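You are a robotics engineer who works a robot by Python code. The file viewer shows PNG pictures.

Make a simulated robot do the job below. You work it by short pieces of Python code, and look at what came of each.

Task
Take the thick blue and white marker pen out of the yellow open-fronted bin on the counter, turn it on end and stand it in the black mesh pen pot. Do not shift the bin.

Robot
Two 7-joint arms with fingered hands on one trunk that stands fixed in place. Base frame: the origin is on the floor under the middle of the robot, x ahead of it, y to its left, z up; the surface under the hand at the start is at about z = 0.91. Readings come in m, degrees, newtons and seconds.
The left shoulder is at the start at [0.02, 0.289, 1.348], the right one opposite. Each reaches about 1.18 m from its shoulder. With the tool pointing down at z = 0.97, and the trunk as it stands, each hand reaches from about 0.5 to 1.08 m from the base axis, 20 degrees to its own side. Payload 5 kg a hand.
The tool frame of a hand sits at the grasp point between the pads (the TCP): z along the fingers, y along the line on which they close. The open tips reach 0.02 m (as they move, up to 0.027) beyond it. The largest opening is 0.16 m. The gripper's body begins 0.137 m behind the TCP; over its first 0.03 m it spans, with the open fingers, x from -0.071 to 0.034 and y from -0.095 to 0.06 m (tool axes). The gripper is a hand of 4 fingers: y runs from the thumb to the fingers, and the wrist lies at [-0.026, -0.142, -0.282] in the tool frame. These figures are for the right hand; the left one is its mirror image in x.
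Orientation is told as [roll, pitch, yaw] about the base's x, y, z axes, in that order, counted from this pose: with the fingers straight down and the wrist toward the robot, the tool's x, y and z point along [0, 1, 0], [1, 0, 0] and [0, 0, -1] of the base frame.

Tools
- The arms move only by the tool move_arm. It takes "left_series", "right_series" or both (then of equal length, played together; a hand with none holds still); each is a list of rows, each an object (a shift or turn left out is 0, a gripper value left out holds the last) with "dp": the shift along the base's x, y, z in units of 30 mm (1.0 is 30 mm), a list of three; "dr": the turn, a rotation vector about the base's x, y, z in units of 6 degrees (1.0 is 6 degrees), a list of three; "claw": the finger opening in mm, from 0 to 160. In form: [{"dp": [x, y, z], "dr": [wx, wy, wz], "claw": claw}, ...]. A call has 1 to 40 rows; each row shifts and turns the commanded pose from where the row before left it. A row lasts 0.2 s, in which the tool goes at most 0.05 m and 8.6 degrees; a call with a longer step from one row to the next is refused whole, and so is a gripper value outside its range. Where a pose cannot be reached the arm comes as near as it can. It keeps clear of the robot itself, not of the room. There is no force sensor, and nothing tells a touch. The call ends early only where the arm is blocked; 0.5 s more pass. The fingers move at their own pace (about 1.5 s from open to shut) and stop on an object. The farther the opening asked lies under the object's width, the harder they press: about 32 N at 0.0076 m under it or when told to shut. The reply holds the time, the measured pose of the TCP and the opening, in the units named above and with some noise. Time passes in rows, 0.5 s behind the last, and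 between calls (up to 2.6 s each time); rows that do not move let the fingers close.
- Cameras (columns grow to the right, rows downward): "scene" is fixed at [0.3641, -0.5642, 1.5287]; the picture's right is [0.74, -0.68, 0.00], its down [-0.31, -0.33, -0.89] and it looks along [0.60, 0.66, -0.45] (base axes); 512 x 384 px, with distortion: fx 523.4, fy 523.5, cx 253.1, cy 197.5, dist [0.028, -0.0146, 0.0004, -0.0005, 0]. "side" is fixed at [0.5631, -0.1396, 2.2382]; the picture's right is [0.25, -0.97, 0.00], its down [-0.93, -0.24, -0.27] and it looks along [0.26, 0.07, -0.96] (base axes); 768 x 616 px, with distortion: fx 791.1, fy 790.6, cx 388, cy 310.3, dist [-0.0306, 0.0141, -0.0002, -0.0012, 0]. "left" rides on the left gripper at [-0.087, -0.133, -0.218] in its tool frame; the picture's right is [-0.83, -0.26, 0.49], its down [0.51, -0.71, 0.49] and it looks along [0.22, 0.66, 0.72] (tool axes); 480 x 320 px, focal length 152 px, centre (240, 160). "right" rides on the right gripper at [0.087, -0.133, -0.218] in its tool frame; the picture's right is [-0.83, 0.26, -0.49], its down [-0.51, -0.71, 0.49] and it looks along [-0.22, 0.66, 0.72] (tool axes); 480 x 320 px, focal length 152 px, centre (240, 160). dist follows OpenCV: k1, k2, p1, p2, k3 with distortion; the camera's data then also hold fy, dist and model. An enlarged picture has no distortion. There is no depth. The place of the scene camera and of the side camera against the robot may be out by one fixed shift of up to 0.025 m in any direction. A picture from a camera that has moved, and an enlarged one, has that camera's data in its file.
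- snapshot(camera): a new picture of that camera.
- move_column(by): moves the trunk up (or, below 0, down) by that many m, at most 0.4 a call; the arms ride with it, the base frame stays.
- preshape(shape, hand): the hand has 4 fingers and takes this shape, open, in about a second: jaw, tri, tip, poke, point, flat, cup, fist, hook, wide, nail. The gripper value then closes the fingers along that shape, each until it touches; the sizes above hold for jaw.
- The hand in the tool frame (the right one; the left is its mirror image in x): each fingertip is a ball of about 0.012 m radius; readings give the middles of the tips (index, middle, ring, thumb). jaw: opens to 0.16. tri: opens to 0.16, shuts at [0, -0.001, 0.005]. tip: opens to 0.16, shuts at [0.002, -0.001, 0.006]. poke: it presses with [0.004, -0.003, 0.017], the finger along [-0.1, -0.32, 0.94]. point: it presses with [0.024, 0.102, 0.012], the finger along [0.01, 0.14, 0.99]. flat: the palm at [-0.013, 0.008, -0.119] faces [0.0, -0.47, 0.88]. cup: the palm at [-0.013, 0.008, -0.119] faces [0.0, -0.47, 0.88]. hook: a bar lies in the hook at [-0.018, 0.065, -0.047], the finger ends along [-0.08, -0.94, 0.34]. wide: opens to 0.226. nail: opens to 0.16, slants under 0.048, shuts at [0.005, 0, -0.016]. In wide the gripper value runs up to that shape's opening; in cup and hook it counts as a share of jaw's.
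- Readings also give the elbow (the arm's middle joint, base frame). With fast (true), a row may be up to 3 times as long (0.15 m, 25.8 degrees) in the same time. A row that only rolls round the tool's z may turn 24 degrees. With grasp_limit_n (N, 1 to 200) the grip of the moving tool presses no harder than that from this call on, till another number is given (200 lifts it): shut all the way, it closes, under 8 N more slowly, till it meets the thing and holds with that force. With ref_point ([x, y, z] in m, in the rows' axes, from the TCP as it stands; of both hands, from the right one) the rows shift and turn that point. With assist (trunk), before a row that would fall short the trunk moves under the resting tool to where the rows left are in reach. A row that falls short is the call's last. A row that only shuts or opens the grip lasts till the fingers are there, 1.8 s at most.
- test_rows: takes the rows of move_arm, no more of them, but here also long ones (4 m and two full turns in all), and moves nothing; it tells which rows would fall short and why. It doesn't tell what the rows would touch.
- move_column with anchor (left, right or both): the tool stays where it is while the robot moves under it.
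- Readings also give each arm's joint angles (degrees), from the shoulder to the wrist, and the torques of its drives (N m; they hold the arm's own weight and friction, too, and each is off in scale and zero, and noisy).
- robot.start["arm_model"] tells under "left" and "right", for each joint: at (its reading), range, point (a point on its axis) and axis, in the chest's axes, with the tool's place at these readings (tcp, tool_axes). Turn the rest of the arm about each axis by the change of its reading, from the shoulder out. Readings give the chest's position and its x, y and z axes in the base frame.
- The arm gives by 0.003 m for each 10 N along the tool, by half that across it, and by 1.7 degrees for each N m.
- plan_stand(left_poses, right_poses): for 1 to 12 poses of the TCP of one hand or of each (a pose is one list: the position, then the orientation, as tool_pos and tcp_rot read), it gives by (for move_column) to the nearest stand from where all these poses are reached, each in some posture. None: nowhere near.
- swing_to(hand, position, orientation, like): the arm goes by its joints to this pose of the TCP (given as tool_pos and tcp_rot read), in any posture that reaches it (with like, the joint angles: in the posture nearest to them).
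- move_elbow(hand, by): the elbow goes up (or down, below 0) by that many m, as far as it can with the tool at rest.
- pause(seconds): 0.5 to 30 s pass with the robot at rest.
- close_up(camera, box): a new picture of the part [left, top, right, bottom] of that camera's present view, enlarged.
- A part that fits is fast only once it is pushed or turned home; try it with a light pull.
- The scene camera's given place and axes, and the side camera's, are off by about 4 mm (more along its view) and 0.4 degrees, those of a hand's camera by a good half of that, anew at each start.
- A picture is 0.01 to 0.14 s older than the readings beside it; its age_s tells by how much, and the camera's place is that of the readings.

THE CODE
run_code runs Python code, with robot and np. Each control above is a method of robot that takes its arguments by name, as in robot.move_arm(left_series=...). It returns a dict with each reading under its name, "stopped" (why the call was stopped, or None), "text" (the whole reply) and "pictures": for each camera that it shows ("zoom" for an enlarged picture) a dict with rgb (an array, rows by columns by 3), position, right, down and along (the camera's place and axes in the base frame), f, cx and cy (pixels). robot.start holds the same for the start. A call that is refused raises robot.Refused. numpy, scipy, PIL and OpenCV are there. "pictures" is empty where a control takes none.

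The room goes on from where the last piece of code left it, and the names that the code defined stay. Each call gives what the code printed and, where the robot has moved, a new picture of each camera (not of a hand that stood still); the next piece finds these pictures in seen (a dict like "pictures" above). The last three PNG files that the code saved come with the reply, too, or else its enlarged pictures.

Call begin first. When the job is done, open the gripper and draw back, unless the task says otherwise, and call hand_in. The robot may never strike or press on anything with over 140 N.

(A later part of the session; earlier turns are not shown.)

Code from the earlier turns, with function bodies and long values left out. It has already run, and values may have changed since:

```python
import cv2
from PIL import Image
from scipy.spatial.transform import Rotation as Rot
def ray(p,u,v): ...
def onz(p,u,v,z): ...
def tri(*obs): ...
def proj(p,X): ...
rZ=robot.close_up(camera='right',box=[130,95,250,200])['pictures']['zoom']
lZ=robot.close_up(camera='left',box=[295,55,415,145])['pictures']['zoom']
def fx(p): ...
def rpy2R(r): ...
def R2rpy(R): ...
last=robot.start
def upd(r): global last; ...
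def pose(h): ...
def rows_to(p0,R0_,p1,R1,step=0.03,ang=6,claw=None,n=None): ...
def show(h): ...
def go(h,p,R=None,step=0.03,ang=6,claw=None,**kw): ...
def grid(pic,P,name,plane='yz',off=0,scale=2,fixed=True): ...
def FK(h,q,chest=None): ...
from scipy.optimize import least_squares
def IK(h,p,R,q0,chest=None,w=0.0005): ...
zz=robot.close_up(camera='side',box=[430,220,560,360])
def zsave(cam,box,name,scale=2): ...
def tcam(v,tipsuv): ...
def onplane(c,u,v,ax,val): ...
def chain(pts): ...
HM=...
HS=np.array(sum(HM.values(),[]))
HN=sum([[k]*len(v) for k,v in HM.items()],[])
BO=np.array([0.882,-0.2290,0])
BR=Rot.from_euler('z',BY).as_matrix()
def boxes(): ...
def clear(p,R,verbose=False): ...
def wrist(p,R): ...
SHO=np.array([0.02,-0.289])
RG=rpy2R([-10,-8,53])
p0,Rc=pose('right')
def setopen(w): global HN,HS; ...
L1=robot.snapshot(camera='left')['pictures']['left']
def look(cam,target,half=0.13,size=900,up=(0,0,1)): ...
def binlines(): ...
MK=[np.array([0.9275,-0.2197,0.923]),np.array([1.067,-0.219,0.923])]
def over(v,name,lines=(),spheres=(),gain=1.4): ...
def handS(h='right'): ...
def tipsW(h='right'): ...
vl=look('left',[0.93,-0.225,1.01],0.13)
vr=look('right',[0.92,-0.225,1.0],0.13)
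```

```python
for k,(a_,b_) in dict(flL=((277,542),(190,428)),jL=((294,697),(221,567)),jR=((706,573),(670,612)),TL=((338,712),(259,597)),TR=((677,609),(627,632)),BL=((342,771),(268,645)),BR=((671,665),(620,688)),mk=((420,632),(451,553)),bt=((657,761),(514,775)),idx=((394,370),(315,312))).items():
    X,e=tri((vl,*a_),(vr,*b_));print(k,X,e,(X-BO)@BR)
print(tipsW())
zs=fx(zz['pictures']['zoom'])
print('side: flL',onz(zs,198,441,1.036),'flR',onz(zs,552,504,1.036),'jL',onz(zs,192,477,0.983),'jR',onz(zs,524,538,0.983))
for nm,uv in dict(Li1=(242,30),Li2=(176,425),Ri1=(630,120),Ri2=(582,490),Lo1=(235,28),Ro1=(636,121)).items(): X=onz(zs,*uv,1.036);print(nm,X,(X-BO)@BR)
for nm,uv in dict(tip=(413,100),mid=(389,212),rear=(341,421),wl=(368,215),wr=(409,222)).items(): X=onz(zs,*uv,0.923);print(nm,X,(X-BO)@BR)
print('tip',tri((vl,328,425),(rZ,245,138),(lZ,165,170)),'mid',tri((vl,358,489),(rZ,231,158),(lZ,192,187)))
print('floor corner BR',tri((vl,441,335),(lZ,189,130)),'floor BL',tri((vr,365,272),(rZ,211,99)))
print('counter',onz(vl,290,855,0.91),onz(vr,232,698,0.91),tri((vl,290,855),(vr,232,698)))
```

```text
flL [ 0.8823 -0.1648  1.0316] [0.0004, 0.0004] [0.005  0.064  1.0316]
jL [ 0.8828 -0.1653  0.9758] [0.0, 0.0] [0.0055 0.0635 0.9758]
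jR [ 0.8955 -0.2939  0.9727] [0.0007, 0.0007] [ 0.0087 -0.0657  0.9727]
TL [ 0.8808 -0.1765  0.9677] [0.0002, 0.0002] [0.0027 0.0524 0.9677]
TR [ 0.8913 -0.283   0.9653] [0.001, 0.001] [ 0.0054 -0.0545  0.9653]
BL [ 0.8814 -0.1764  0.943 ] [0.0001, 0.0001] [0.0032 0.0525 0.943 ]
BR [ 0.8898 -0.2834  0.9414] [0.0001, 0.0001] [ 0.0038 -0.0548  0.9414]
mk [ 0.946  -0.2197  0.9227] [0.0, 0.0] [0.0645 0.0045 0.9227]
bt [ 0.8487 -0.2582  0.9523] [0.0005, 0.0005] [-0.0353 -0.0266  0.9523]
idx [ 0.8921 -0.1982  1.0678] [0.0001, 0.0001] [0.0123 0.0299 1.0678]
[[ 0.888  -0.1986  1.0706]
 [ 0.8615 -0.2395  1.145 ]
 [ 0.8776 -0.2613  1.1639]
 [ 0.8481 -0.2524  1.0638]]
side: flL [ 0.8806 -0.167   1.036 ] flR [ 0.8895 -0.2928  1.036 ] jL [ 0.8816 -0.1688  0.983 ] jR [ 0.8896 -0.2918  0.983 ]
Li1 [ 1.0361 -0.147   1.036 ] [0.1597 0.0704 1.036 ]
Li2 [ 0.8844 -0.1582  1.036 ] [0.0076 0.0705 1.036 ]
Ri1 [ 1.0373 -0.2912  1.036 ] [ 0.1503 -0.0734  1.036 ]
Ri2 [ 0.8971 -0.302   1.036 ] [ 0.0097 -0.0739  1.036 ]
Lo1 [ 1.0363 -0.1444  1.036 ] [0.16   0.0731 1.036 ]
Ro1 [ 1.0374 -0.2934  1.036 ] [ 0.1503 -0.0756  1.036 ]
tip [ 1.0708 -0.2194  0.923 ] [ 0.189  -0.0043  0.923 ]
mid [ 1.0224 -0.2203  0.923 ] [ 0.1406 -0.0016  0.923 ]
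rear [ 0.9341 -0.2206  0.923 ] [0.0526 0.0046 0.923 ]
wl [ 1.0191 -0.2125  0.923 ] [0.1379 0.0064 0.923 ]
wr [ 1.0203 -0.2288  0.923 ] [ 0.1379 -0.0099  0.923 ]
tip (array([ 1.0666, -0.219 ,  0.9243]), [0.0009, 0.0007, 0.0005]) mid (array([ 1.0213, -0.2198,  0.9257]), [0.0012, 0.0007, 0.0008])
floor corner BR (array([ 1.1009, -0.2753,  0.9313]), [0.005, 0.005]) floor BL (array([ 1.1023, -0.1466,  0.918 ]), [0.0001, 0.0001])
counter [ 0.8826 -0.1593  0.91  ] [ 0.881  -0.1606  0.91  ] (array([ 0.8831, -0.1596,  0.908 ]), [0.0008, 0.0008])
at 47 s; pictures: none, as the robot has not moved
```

```python
BO=np.array([0.884,-0.2300,0])
def disc(c,r,hl):
    return [[c[0]+s*(hl-0.003),c[1]+(r-0.003)*np.cos(t),c[2]+(r-0.003)*np.sin(t),0.003] for s in(-1,1) for t in np.linspace(0,2*np.pi,12,endpoint=False)]
def setopen(w):
    global HS,HN
    d=(w-0.028)/2
    HM['thumb']=chain([((0,-0.028-d,0.004),0.0135),((0.001,-0.042-0.8*d,-0.025),0.016),((0.002,-0.056-0.45*d,-0.077),0.022),((0.007,-0.048-0.2*d,-0.115),0.027),((0.0135,-0.046,-0.149),0.023)])
    HM['index']=chain([((0.002,0.026+d,0.006),0.012),((0.003,0.039+0.85*d,-0.014),0.012),((0.007,0.050+0.55*d,-0.052),0.013),((0.0178,0.046,-0.1234),0.015)])
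    HM['iPIP']=disc((0.007,0.050+0.55*d,-0.052),0.0135,0.0135)
    HM['tIP']=disc((0.001,-0.042-0.8*d,-0.025),0.015,0.015)
    HS=np.array(sum(HM.values(),[]));HN=sum([[k]*len(v) for k,v in HM.items()],[])
setopen(0.042)
def clear_(p,R,v=False): return clear(p,R,v)
for gx in [0.975,0.985]:
  for ps in [56,53,50,47]:
   for pt in [-4,-6,-8]:
    res=[]
    for al in np.arange(-5,20,1.):
        p=np.array([gx,-0.222,0.931]);R=rpy2R([-al,pt,ps]);w=wrist(p,R)
        d=np.linalg.norm(w[:2]-SHO)
        if d<0.848: res.append((min(clear(p+[0,0,h],R) for h in (0,0.02,0.04)),float(al),float(pt),round(float(d),3)))
    b=max(res);o=clear(np.array([gx,-0.222,0.931]),rpy2R([-b[1],b[2],ps]),True)
    print(gx,ps,b,{k:v for k,v in o.items() if v[0]<0.02})
```

```text
0.975 56 (0.0031, 10.0, -4.0, 0.847) {'L': (0.0031, 'index'), 'R': (0.0098, 'thumb'), 'lip': (0.0175, 'thumb'), 'fR': (0.0187, 'thumb')}
0.975 56 (0.0052, 9.0, -6.0, 0.847) {'L': (0.0052, 'iPIP'), 'R': (0.007, 'thumb'), 'lip': (0.0161, 'thumb'), 'fR': (0.0154, 'thumb')}
0.975 56 (0.006, 10.0, -8.0, 0.838) {'L': (0.0061, 'iPIP'), 'R': (0.006, 'thumb'), 'lip': (0.0127, 'thumb'), 'fR': (0.0116, 'thumb')}
0.975 53 (0.0043, 9.0, -4.0, 0.845) {'L': (0.0043, 'index'), 'R': (0.0117, 'thumb'), 'lip': (0.0167, 'thumb'), 'fR': (0.0194, 'thumb')}
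0.975 53 (0.0073, 7.0, -6.0, 0.848) {'L': (0.0073, 'iPIP'), 'R': (0.008, 'thumb'), 'lip': (0.0161, 'thumb'), 'fR': (0.0167, 'thumb')}
0.975 53 (0.0076, 9.0, -8.0, 0.835) {'L': (0.0076, 'iPIP'), 'R': (0.008, 'thumb'), 'lip': (0.0117, 'thumb'), 'fR': (0.0128, 'thumb')}
0.975 50 (0.0071, 7.0, -4.0, 0.846) {'L': (0.0071, 'iPIP'), 'R': (0.0126, 'thumb'), 'lip': (0.0168, 'thumb')}
0.975 50 (0.0091, 6.0, -6.0, 0.845) {'L': (0.0091, 'iPIP'), 'R': (0.0099, 'thumb'), 'lip': (0.0151, 'thumb'), 'fR': (0.0174, 'thumb')}
0.975 50 (0.0093, 8.0, -8.0, 0.831) {'L': (0.0093, 'iPIP'), 'R': (0.0101, 'thumb'), 'lip': (0.0107, 'thumb'), 'fR': (0.0141, 'thumb')}
0.975 47 (0.0098, 5.0, -4.0, 0.847) {'L': (0.0098, 'iPIP'), 'R': (0.0135, 'thumb'), 'lip': (0.0169, 'thumb')}
0.975 47 (0.0112, 5.0, -6.0, 0.842) {'L': (0.0112, 'iPIP'), 'R': (0.0118, 'thumb'), 'lip': (0.0142, 'thumb'), 'fR': (0.0179, 'thumb')}
0.975 47 (0.0106, 6.0, -8.0, 0.832) {'L': (0.0118, 'iPIP'), 'R': (0.0112, 'thumb'), 'lip': (0.0106, 'thumb'), 'fR': (0.0149, 'thumb')}
0.985 56 (0.0005, 13.0, -4.0, 0.844) {'L': (0.0005, 'index'), 'R': (0.0115, 'thumb')}
0.985 56 (0.0042, 12.0, -6.0, 0.844) {'L': (0.0042, 'iPIP'), 'R': (0.0088, 'thumb')}
0.985 56 (0.0061, 11.0, -8.0, 0.844) {'L': (0.0063, 'iPIP'), 'R': (0.0061, 'thumb'), 'fR': (0.0182, 'thumb')}
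0.985 53 (0.0027, 11.0, -4.0, 0.847) {'L': (0.0027, 'index'), 'R': (0.0127, 'thumb')}
0.985 53 (0.0063, 10.0, -6.0, 0.845) {'L': (0.0063, 'iPIP'), 'R': (0.01, 'thumb')}
0.985 53 (0.0077, 10.0, -8.0, 0.84) {'L': (0.0077, 'iPIP'), 'R': (0.0082, 'thumb'), 'lip': (0.0199, 'thumb'), 'fR': (0.0193, 'thumb')}
0.985 50 (0.004, 10.0, -4.0, 0.844) {'L': (0.004, 'index'), 'R': (0.0147, 'thumb')}
0.985 50 (0.0086, 8.0, -6.0, 0.847) {'L': (0.0086, 'iPIP'), 'R': (0.0111, 'thumb')}
0.985 50 (0.0094, 9.0, -8.0, 0.837) {'L': (0.0094, 'iPIP'), 'R': (0.0103, 'thumb'), 'lip': (0.0188, 'thumb')}
0.985 47 (0.007, 8.0, -4.0, 0.846) {'L': (0.007, 'index'), 'R': (0.0157, 'thumb')}
0.985 47 (0.0112, 6.0, -6.0, 0.848) {'L': (0.0112, 'iPIP'), 'R': (0.0121, 'thumb')}
0.985 47 (0.0114, 7.0, -8.0, 0.838) {'L': (0.0119, 'iPIP'), 'R': (0.0114, 'thumb'), 'lip': (0.0188, 'thumb')}
at 47 s; pictures: none, as the robot has not moved
```

```python
RG=rpy2R([-8,-6.5,50]); setopen(0.046)
path=[[0.88,-0.224,1.06],[0.93,-0.222,1.035],[0.965,-0.222,1.01],[0.98,-0.222,0.995]]
for a_,b_ in zip(path[:-1],path[1:]):
    for t in (0,0.5,1):
        p=np.array(a_)*(1-t)+np.array(b_)*t;print(p,{k:v for k,v in clear(p,RG,True).items() if v[0]<0.035})
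def gopath(h,pts,step=0.012,ang=3,claw=None,test=False,**kw):
    p0,Rc=pose(h);rows=[]
    for p,R in pts:
        rows+=rows_to(p0,Rc,p,R,step,ang,claw);p0,Rc=np.array(p),R
    if test: print(robot.test_rows(**{h+'_series':rows})['text']);return
    r=upd(robot.move_arm(**{h+'_series':rows},**kw));show(h);return r
gopath('right',[(p,RG) for p in path],claw=46,test=True)
gopath('right',[(p,RG) for p in path],claw=46)
vl=look('left',[0.96,-0.225,0.99],0.11);over(vl,'l.png',[MK],handS()[[0,4]])
vr=look('right',[0.96,-0.225,0.98],0.11);over(vr,'r.png',[MK],handS()[[0,4]])
```

```text
[ 0.88  -0.224  1.06 ] {'L': (0.0327, 'index'), 'fL': (0.0274, 'index')}
[ 0.905  -0.223   1.0475] {'L': (0.0282, 'index'), 'fR': (0.026, 'thumb')}
[ 0.93  -0.222  1.035] {'L': (0.0239, 'index'), 'R': (0.0261, 'tIP'), 'lip': (0.0334, 'thumb'), 'fR': (0.0178, 'tIP')}
[ 0.93  -0.222  1.035] {'L': (0.0239, 'index'), 'R': (0.0261, 'tIP'), 'lip': (0.0334, 'thumb'), 'fR': (0.0178, 'tIP')}
[ 0.9475 -0.222   1.0225] {'L': (0.021, 'index'), 'R': (0.0216, 'tIP'), 'lip': (0.0328, 'thumb'), 'fR': (0.0202, 'thumb')}
[ 0.965 -0.222  1.01 ] {'L': (0.0189, 'index'), 'R': (0.0197, 'tIP'), 'fR': (0.0241, 'thumb'), 'cab': (0.0286, 'palm')}
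[ 0.965 -0.222  1.01 ] {'L': (0.0189, 'index'), 'R': (0.0197, 'tIP'), 'fR': (0.0241, 'thumb'), 'cab': (0.0286, 'palm')}
[ 0.9725 -0.222   1.0025] {'L': (0.0163, 'iPIP'), 'R': (0.0184, 'thumb'), 'fR': (0.0258, 'thumb'), 'cab': (0.0258, 'palm')}
[ 0.98  -0.222  0.995] {'L': (0.0124, 'iPIP'), 'R': (0.0165, 'thumb'), 'fR': (0.0281, 'thumb'), 'cab': (0.023, 'palm')}
every row is in reach
right fingertips at the last pose, as now bent (base frame): [[1.001, -0.197, 0.993], [0.974, -0.237, 1.068], [0.99, -0.26, 1.086], [0.958, -0.249, 0.987]]
right t 50.8 pos [0.981, -0.2224, 0.9944] rot [-8.0, -6.8, 50.0] w 0.046 
 q [106.6, 17.9, 42.9, 41.7, -16.3, -40.3, -57.8] elbow [0.4399, -0.4032, 1.3377] 
 tips [[0.0014, 0.0352, 0.0061], [-0.016, -0.0056, -0.0724], [-0.045, -0.0106, -0.0875], [-0.0001, -0.0368, 0.0038]] 
 tq [60.27, -0.22, 16.0, -15.75, 2.43, 2.93, 0.37] chest [0.0115, -0.0026, 1.2378]
at 51 s; pictures: scene, right, side, l.png, r.png
```

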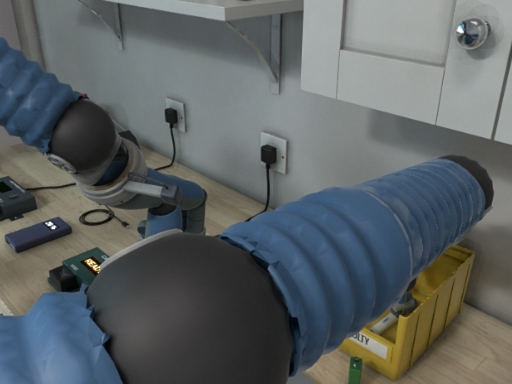

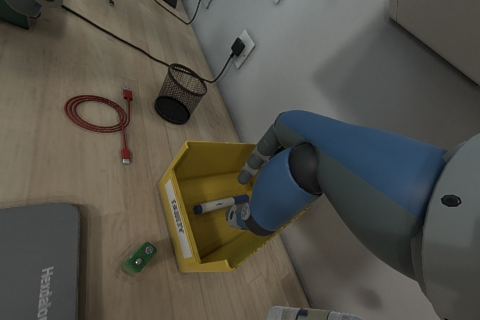

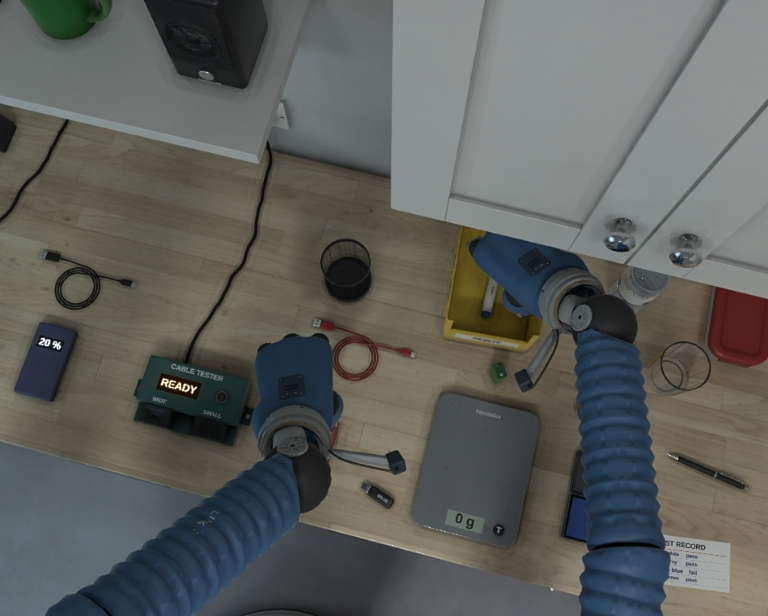

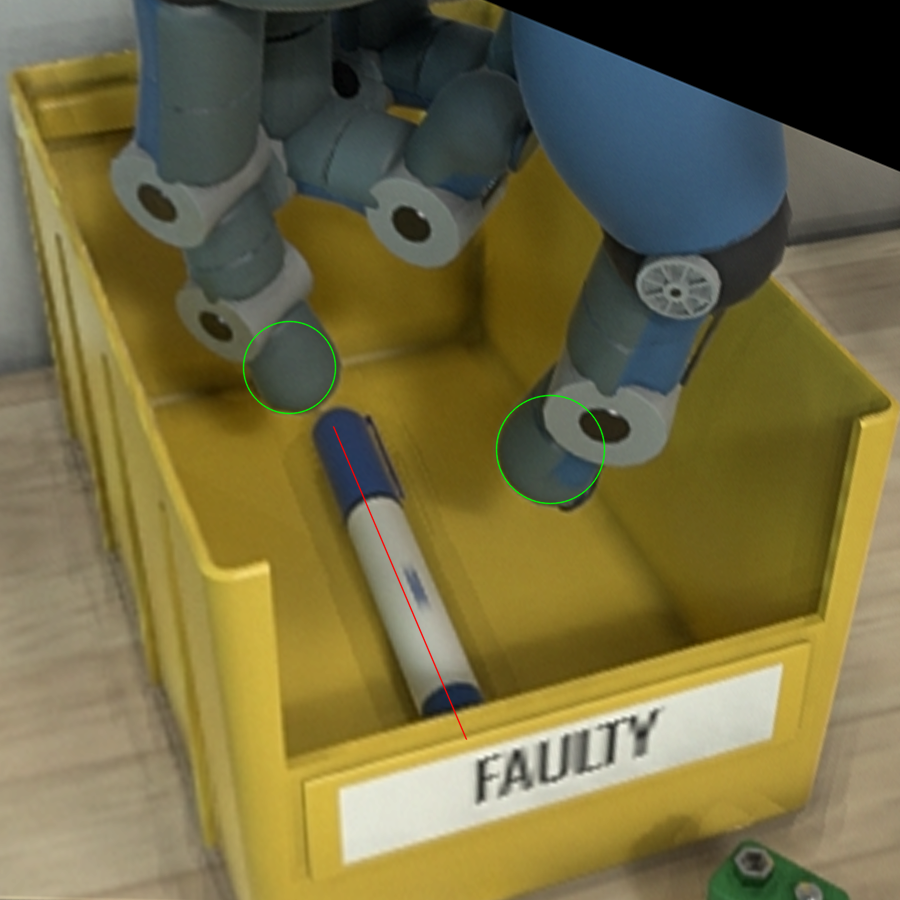

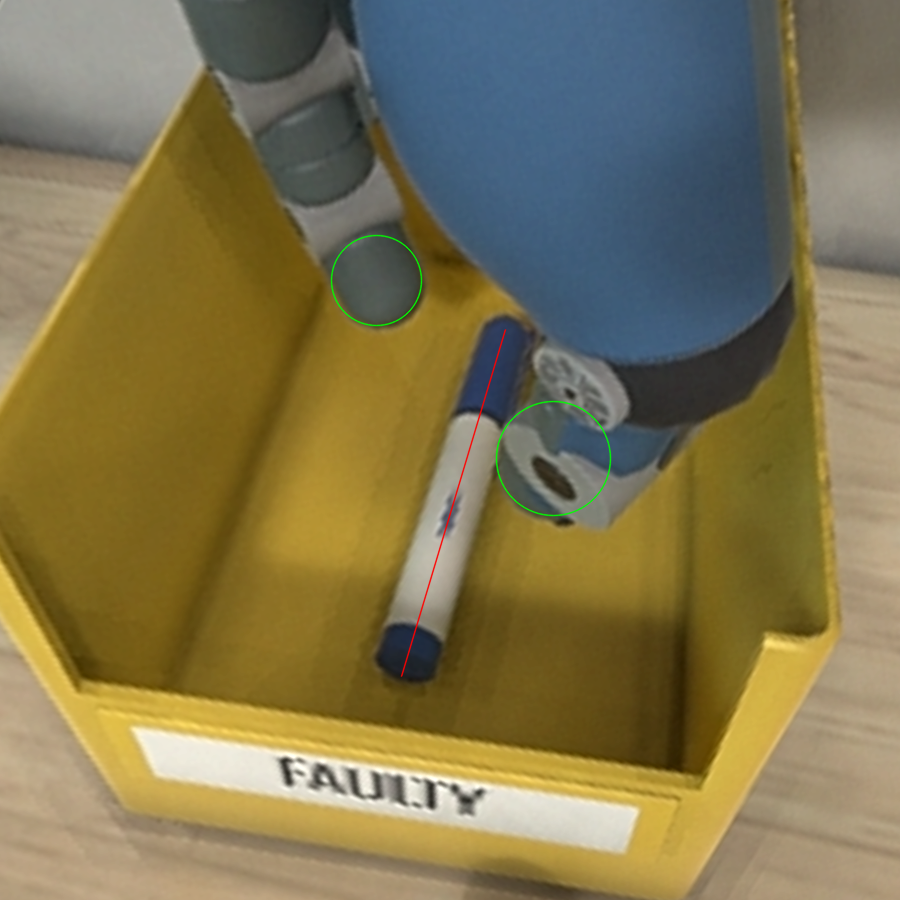

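```python
MK=[np.array([0.934,-0.2205,0.920]),np.array([1.068,-0.2195,0.920])]
gopath('right',[([0.98,-0.222,0.952],RG)],step=0.007)
def two(t=[0.96,-0.225,0.98],h=0.11,lines=None):
    global vl,vr
    S_=handS()[[0,4]]
    vl=look('left',t,h);over(vl,'l.png',[MK] if lines is None else lines,S_)
    vr=look('right',t,h);over(vr,'r.png',[MK] if lines is None else lines,S_)
two();print(tipsW())
vs=look('side',[0.96,-0.225,0.98],0.11,up=(1,0,0));over(vs,'s.png')
```

```text
right t 52.7 pos [0.979, -0.2225, 0.9499] rot [-7.7, -6.4, 49.9] w 0.046 
 q [103.7, 17.9, 43.1, 41.7, -15.9, -38.3, -59.3] elbow [0.4458, -0.4038, 1.316] 
 tips [[0.0014, 0.0352, 0.0061], [-0.016, -0.0056, -0.0724], [-0.045, -0.0106, -0.0875], [-0.0001, -0.0368, 0.0038]] 
 tq [59.46, -0.35, 16.34, -15.56, 2.46, 2.71, 0.23] chest [0.0115, -0.0026, 1.2379]
[[ 1.0015 -0.1948  0.9476]
 [ 0.9748 -0.237   1.0227]
 [ 0.9907 -0.2596  1.0409]
 [ 0.9562 -0.2505  0.9421]]
at 53 s; pictures: scene, right, side, l.png, r.png, s.png
```

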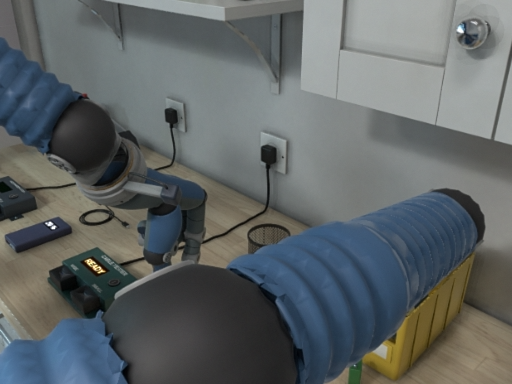

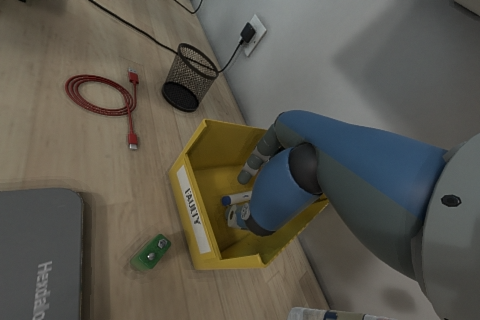

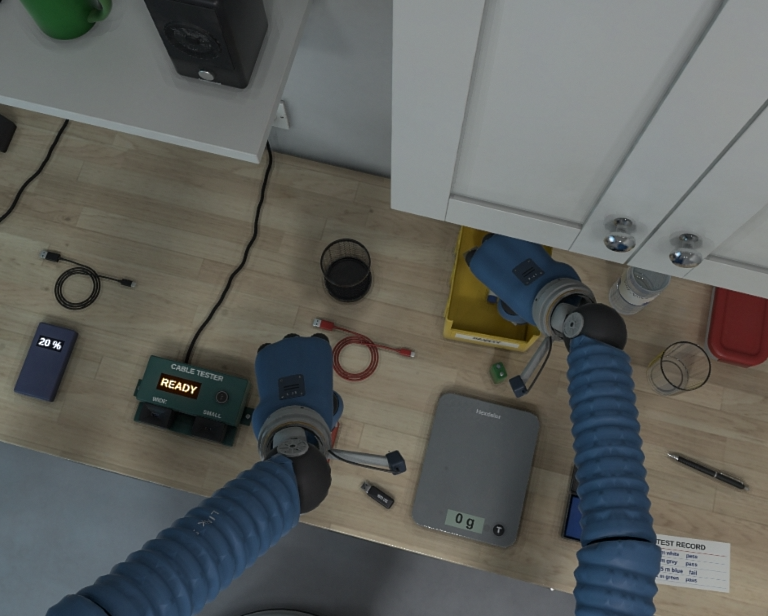

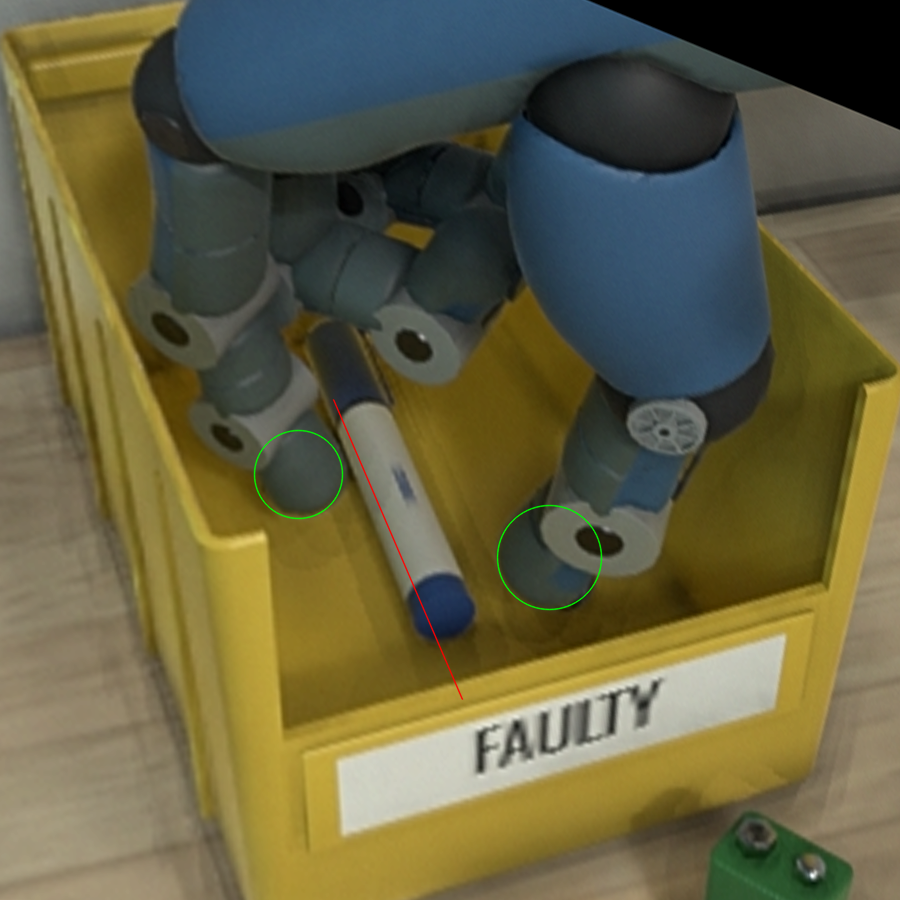

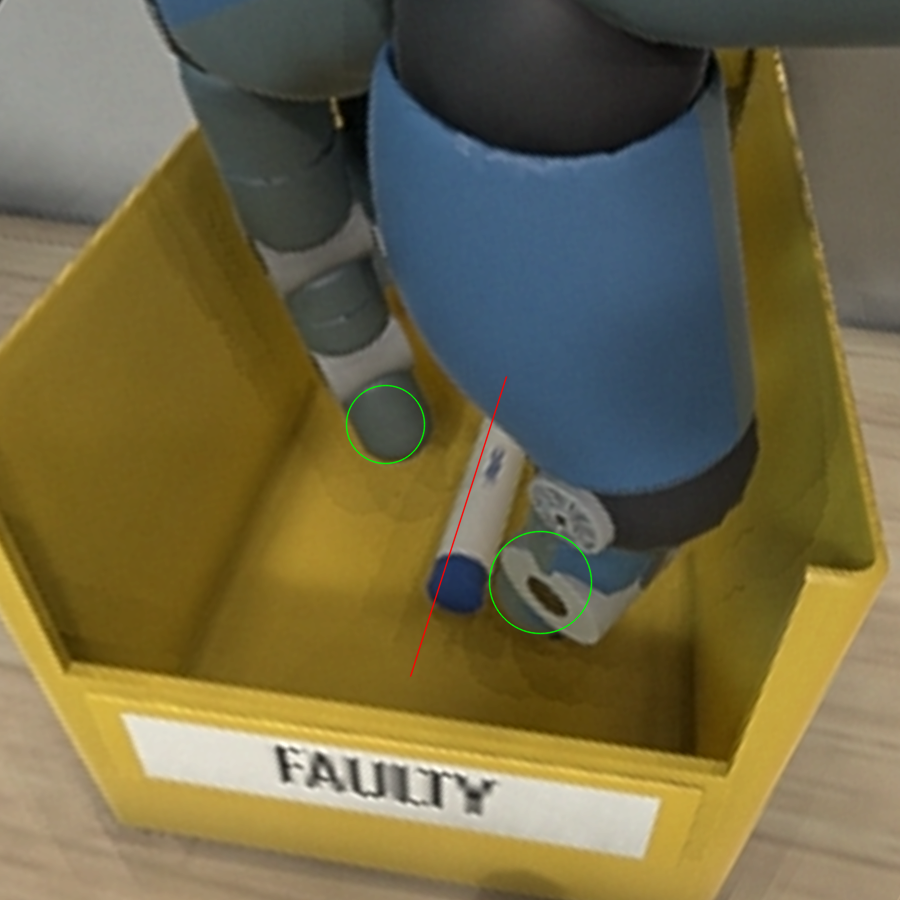

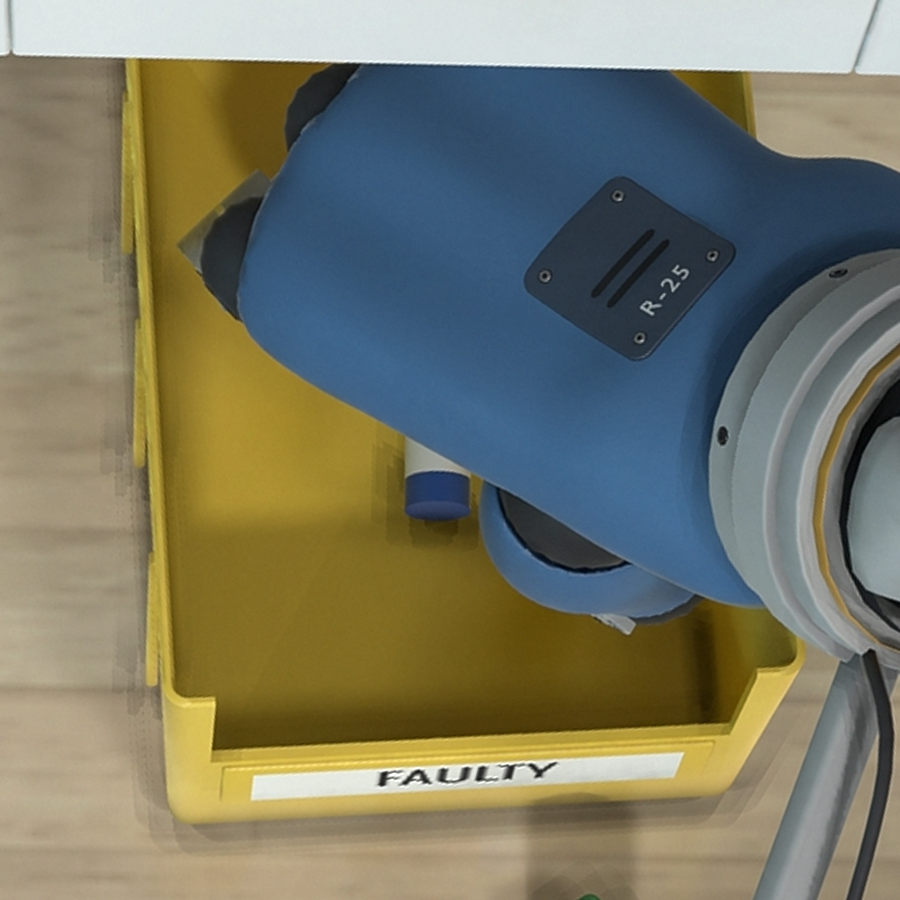

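```python
print('rear',tri((vl,444,612),(vr,456,590),(vs,438,508)))
print('rearband',tri((vl,436,576),(vr,461,553),(vs,438,472)))
print('mid',onz(vl,368,404,0.926),'tip',onz(vl,330,332,0.921))
for k,(a_,b_) in dict(jL=((283,731),(70,662)),jR=((824,586),(727,765)),TL=((336,760),(120,713)),TR=((785,634),(660,798))).items():
    print(k,tri((vl,*a_),(vr,*b_)))
print('side flL',onz(vs,215,699,1.036),'flR',onz(vs,757,670,1.036))
upd(robot.pause(seconds=2))
two()
```

```text
rear (array([ 0.9642, -0.2253,  0.9217]), [0.0007, 0.0004, 0.0005])
rearband (array([ 0.9715, -0.225 ,  0.9289]), [0.0005, 0.0007, 0.0004])
mid [ 1.0548 -0.2274  0.926 ] tip [ 1.103 -0.227  0.921]
jL (array([ 0.8829, -0.1662,  0.9782]), [0.0, 0.0])
jR (array([ 0.8944, -0.2944,  0.974 ]), [0.0004, 0.0004])
TL (array([ 0.8799, -0.1764,  0.969 ]), [0.0003, 0.0003])
TR (array([ 0.8893, -0.2834,  0.9666]), [0.0006, 0.0006])
side flL [ 0.8801 -0.1676  1.036 ] flR [ 0.8892 -0.2927  1.036 ]
at 55 s; pictures: scene, side, l.png, r.png
```

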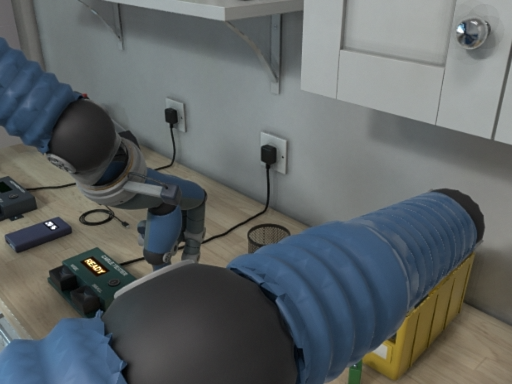

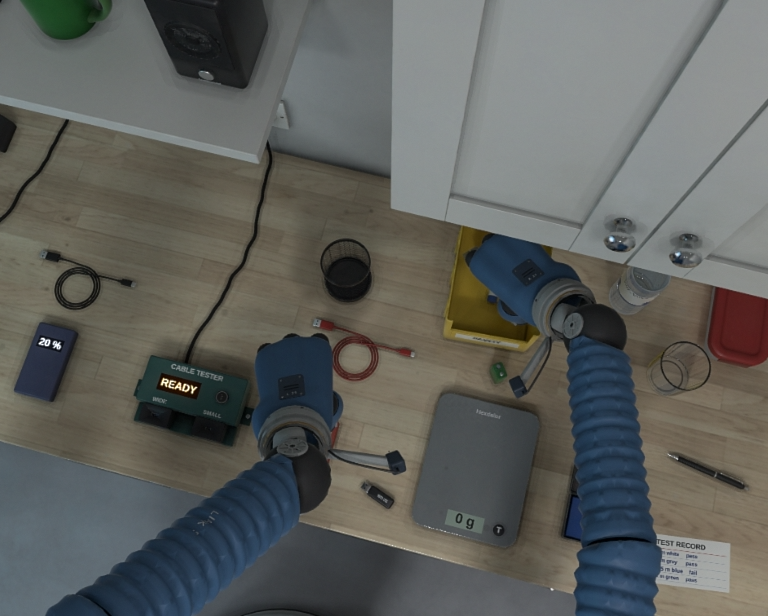

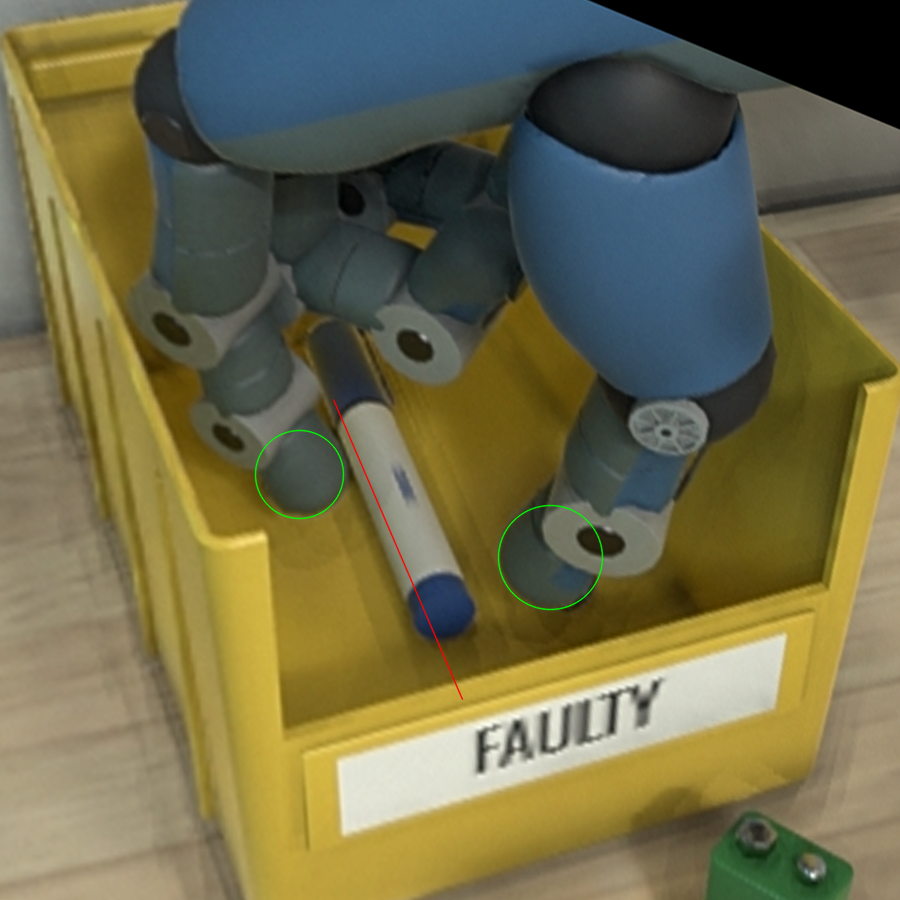

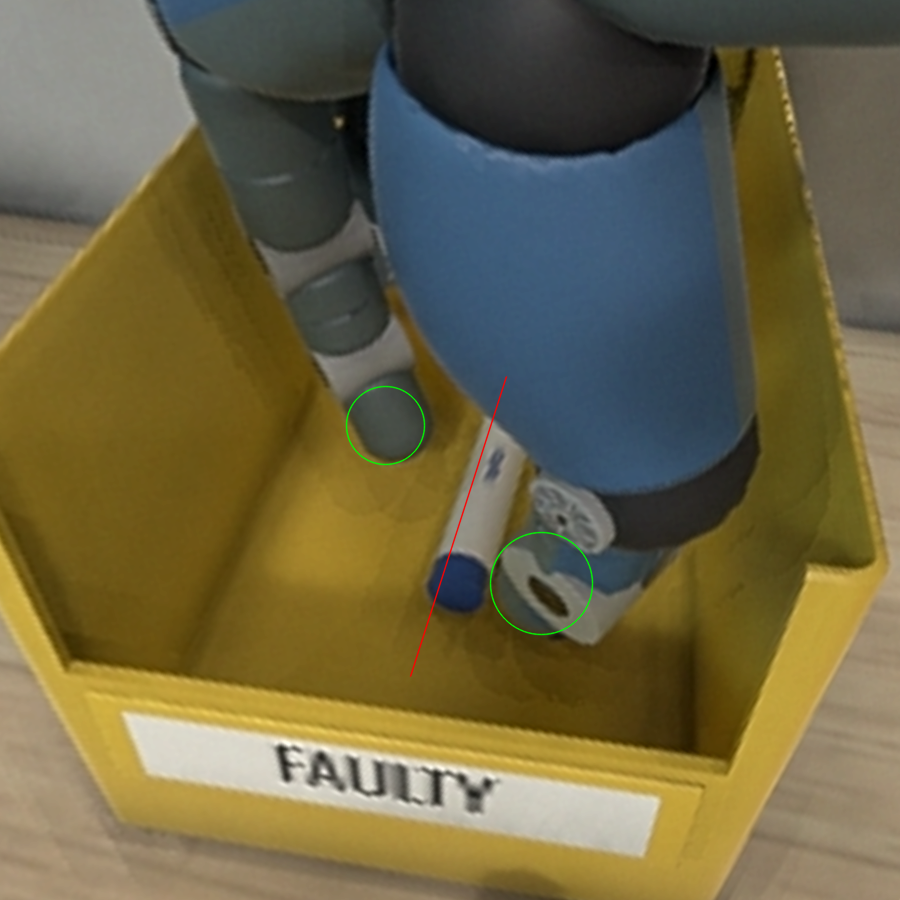

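```python
p,R=pose('right')
X,e=tri((vl,668,428),(vr,567,517));print('wheel',R.T@(X-p),e)
# sphere fit of thumb knuckle to silhouette rays
sil=[(vl,775,355),(vl,765,395),(vl,735,424),(vl,597,380),(vr,759,440),(vr,750,485),(vr,715,528),(vr,670,548)]
def dist(c,cam,u,v):
    o,d=ray(cam,u,v);return np.linalg.norm(np.cross(c-o,d))
s=least_squares(lambda x:[dist(x[:3],*q)-x[3] for q in sil],np.r_[p+R@np.array([0.002,-0.06,-0.077]),0.02]);print(R.T@(s.x[:3]-p),s.x,s.fun,'v of right edge',((s.x[:3]-BO)@BR)[1]-s.x[3])
sil=[(vl,768,280),(vl,755,215),(vl,515,225),(vl,540,300),(vr,752,330),(vr,745,270),(vr,372,200),(vr,400,295)]
s=least_squares(lambda x:[dist(x[:3],*q)-x[3] for q in sil],np.r_[p+R@np.array([0.005,-0.05,-0.11]),0.025]);print(R.T@(s.x[:3]-p),s.x,s.fun,'v of right edge',((s.x[:3]-BO)@BR)[1]-s.x[3])
print(clear(p,R,True))
for nm,uv,z in [('pip',(178,244),1.0),('wallL',(147,244),1.034),('wallR',(785,540),1.034),('mcp',(202,255),1.07)]: print(nm,(onz(vs,*uv,z)-BO)@BR)
```

```text
wheel [ 0.0195 -0.0645 -0.0773] [0.0001, 0.0001]
[-0.0036 -0.0601 -0.0767] [ 0.9296 -0.2703  1.0194  0.0199] [ 0.0002  0.0001 -0.0009  0.     -0.0002  0.0001  0.0003  0.0005] v of right edge -0.06351824491907013
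[ 0.0103 -0.0493 -0.1218] [ 0.9182 -0.2528  1.0631  0.0265] [ 0.001  -0.0042 -0.0009 -0.0009  0.0034 -0.0001  0.0029 -0.0012] v of right edge -0.05177846502708214
{'L': (0.0084, 'iPIP'), 'R': (0.0099, 'thumb'), 'lip': (0.0241, 'thumb'), 'back': (0.0584, 'ring'), 'fL': (0.0698, 'thumb'), 'fR': (0.0183, 'thumb'), 'cab': (0.0523, 'palm')}
pip [0.1257 0.0634 1.    ]
wallL [0.1134 0.0718 1.034 ]
wallR [ 0.0322 -0.0726  1.034 ]
mcp [0.0966 0.0604 1.07  ]
at 55 s; pictures: none, as the robot has not moved
```

```python
for w in [0.040]:
 setopen(w)
 for gx in [0.99,1.0,1.01]:
  for ps in [58,55,52]:
   for gy in [-0.226,-0.224]:
    res=[]
    for pt in np.arange(-12,1,0.5):
     for al in np.arange(0,25,1.):
        p=np.array([gx,gy,0.931]);R=rpy2R([-al,pt,ps]);wv=wrist(p,R)
        d=np.linalg.norm(wv[:2]-SHO)
        if 0.835<d<0.848: res.append((min(clear(p+[0,0,h],R) for h in (0,0.03)),float(al),float(pt),round(float(d),3)))
    b=max(res);o=clear(np.array([gx,gy,0.931]),rpy2R([-b[1],b[2],ps]),True)
    print(gx,gy,ps,b,{k:v for k,v in o.items() if v[0]<0.02})
```

```text
0.99 -0.226 58 (0.0056, 16.0, -6.5, 0.836) {'L': (0.0056, 'index'), 'R': (0.0056, 'thumb'), 'fR': (0.0194, 'thumb')}
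0.99 -0.224 58 (0.0059, 15.0, -7.5, 0.838) {'L': (0.0061, 'index'), 'R': (0.0059, 'thumb'), 'fR': (0.0194, 'thumb')}
0.99 -0.226 55 (0.007, 14.0, -6.5, 0.837) {'L': (0.0072, 'index'), 'R': (0.007, 'thumb')}
0.99 -0.224 55 (0.0073, 13.0, -7.5, 0.839) {'L': (0.0078, 'index'), 'R': (0.0073, 'thumb')}
0.99 -0.226 52 (0.0086, 12.0, -6.0, 0.84) {'L': (0.0086, 'index'), 'R': (0.0087, 'thumb')}
0.99 -0.224 52 (0.009, 12.0, -8.0, 0.835) {'L': (0.0094, 'index'), 'R': (0.009, 'thumb')}
1.0 -0.226 58 (0.0056, 18.0, -7.5, 0.835) {'L': (0.0056, 'index'), 'R': (0.0056, 'thumb')}
1.0 -0.224 58 (0.0059, 17.0, -8.5, 0.837) {'L': (0.0061, 'index'), 'R': (0.0059, 'thumb')}
1.0 -0.226 55 (0.007, 16.0, -7.5, 0.837) {'L': (0.007, 'index'), 'R': (0.0071, 'thumb')}
1.0 -0.224 55 (0.0074, 15.0, -8.5, 0.838) {'L': (0.0076, 'index'), 'R': (0.0074, 'thumb')}
1.0 -0.226 52 (0.0085, 14.0, -7.5, 0.838) {'L': (0.0089, 'index'), 'R': (0.0085, 'thumb')}
1.0 -0.224 52 (0.0088, 13.0, -8.0, 0.841) {'L': (0.0088, 'index'), 'R': (0.0092, 'thumb')}
1.01 -0.226 58 (0.0053, 18.0, -7.0, 0.846) {'L': (0.0056, 'index'), 'R': (0.0053, 'thumb')}
1.01 -0.224 58 (0.0058, 19.0, -9.5, 0.837) {'L': (0.0061, 'index'), 'R': (0.0058, 'thumb')}
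1.01 -0.226 55 (0.0069, 18.0, -8.5, 0.836) {'L': (0.0069, 'index'), 'R': (0.0072, 'thumb')}
1.01 -0.224 55 (0.0074, 17.0, -9.5, 0.838) {'L': (0.0074, 'index'), 'R': (0.0075, 'thumb')}
1.01 -0.226 52 (0.0086, 16.0, -8.5, 0.838) {'L': (0.0086, 'index'), 'R': (0.0088, 'thumb')}
1.01 -0.224 52 (0.009, 15.0, -9.5, 0.839) {'L': (0.0091, 'index'), 'R': (0.009, 'thumb')}
at 55 s; pictures: none, as the robot has not moved
```

```python
MK=[np.array([0.964,-0.2253,0.9215]),np.array([1.103,-0.227,0.9215])]
RG2=rpy2R([-16.5,-7.8,56]);PG=np.array([1.004,-0.2255,0.953])
upd(robot.move_arm(right_series=[{'claw':40}]));setopen(0.040)
p0,Rc=pose('right');rv=Rot.from_matrix(RG2@Rc.T).as_rotvec()
for t in np.linspace(0,1,5):
    print({k:v for k,v in clear(p0*(1-t)+PG*t,Rot.from_rotvec(rv*t).as_matrix()@Rc,True).items() if v[0]<0.04})
gopath('right',[(PG,RG2)],step=0.004,ang=1.2,test=True)
gopath('right',[(PG,RG2)],step=0.004,ang=1.2)
print(clear(*pose('right'),True));print(tipsW())
two([0.98,-0.225,0.98]);vs=look('side',[0.96,-0.225,0.98],0.11,up=(1,0,0));over(vs,'s.png')
```

```text
{'L': (0.0095, 'iPIP'), 'R': (0.0109, 'thumb'), 'lip': (0.0251, 'thumb'), 'fR': (0.0193, 'thumb')}
{'L': (0.0091, 'iPIP'), 'R': (0.0098, 'thumb'), 'lip': (0.0296, 'thumb'), 'fR': (0.0221, 'thumb')}
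{'L': (0.0088, 'iPIP'), 'R': (0.0087, 'thumb'), 'lip': (0.0342, 'thumb'), 'fR': (0.0251, 'thumb')}
{'L': (0.0086, 'iPIP'), 'R': (0.0076, 'thumb'), 'lip': (0.0384, 'thumb'), 'fR': (0.0279, 'thumb')}
{'L': (0.0084, 'iPIP'), 'R': (0.0064, 'thumb'), 'fR': (0.0306, 'thumb')}
every row is in reach
right fingertips at the last pose, as now bent (base frame): [[1.02, -0.201, 0.953], [0.99, -0.235, 1.03], [1.005, -0.255, 1.05], [0.989, -0.249, 0.947]]
right t 57.9 pos [1.0042, -0.2243, 0.9548] rot [-16.5, -7.6, 56.0] w 0.0367 
 q [102.5, 18.0, 45.6, 41.4, -17.4, -34.3, -68.8] elbow [0.4453, -0.404, 1.3052] 
 tips [[0.0005, 0.032, 0.0066], [-0.0167, -0.0059, -0.073], [-0.0448, -0.0101, -0.0871], [0.0005, -0.0333, 0.0047]] 
 tq [58.95, -1.55, 16.59, -15.05, 2.47, 3.06, 0.41] chest [0.0115, -0.0026, 1.2379]
{'L': (0.0071, 'iPIP'), 'R': (0.0078, 'thumb'), 'lip': (0.0438, 'thumb'), 'back': (0.0443, 'ring'), 'fL': (0.0719, 'palm'), 'fR': (0.032, 'thumb'), 'cab': (0.0546, 'palm')}
[[ 1.0236 -0.1981  0.9526]
 [ 0.9915 -0.2347  1.0281]
 [ 1.0066 -0.2533  1.0489]
 [ 0.9868 -0.2516  0.9458]]
at 58 s; pictures: scene, right, side, l.png, r.png, s.png
```

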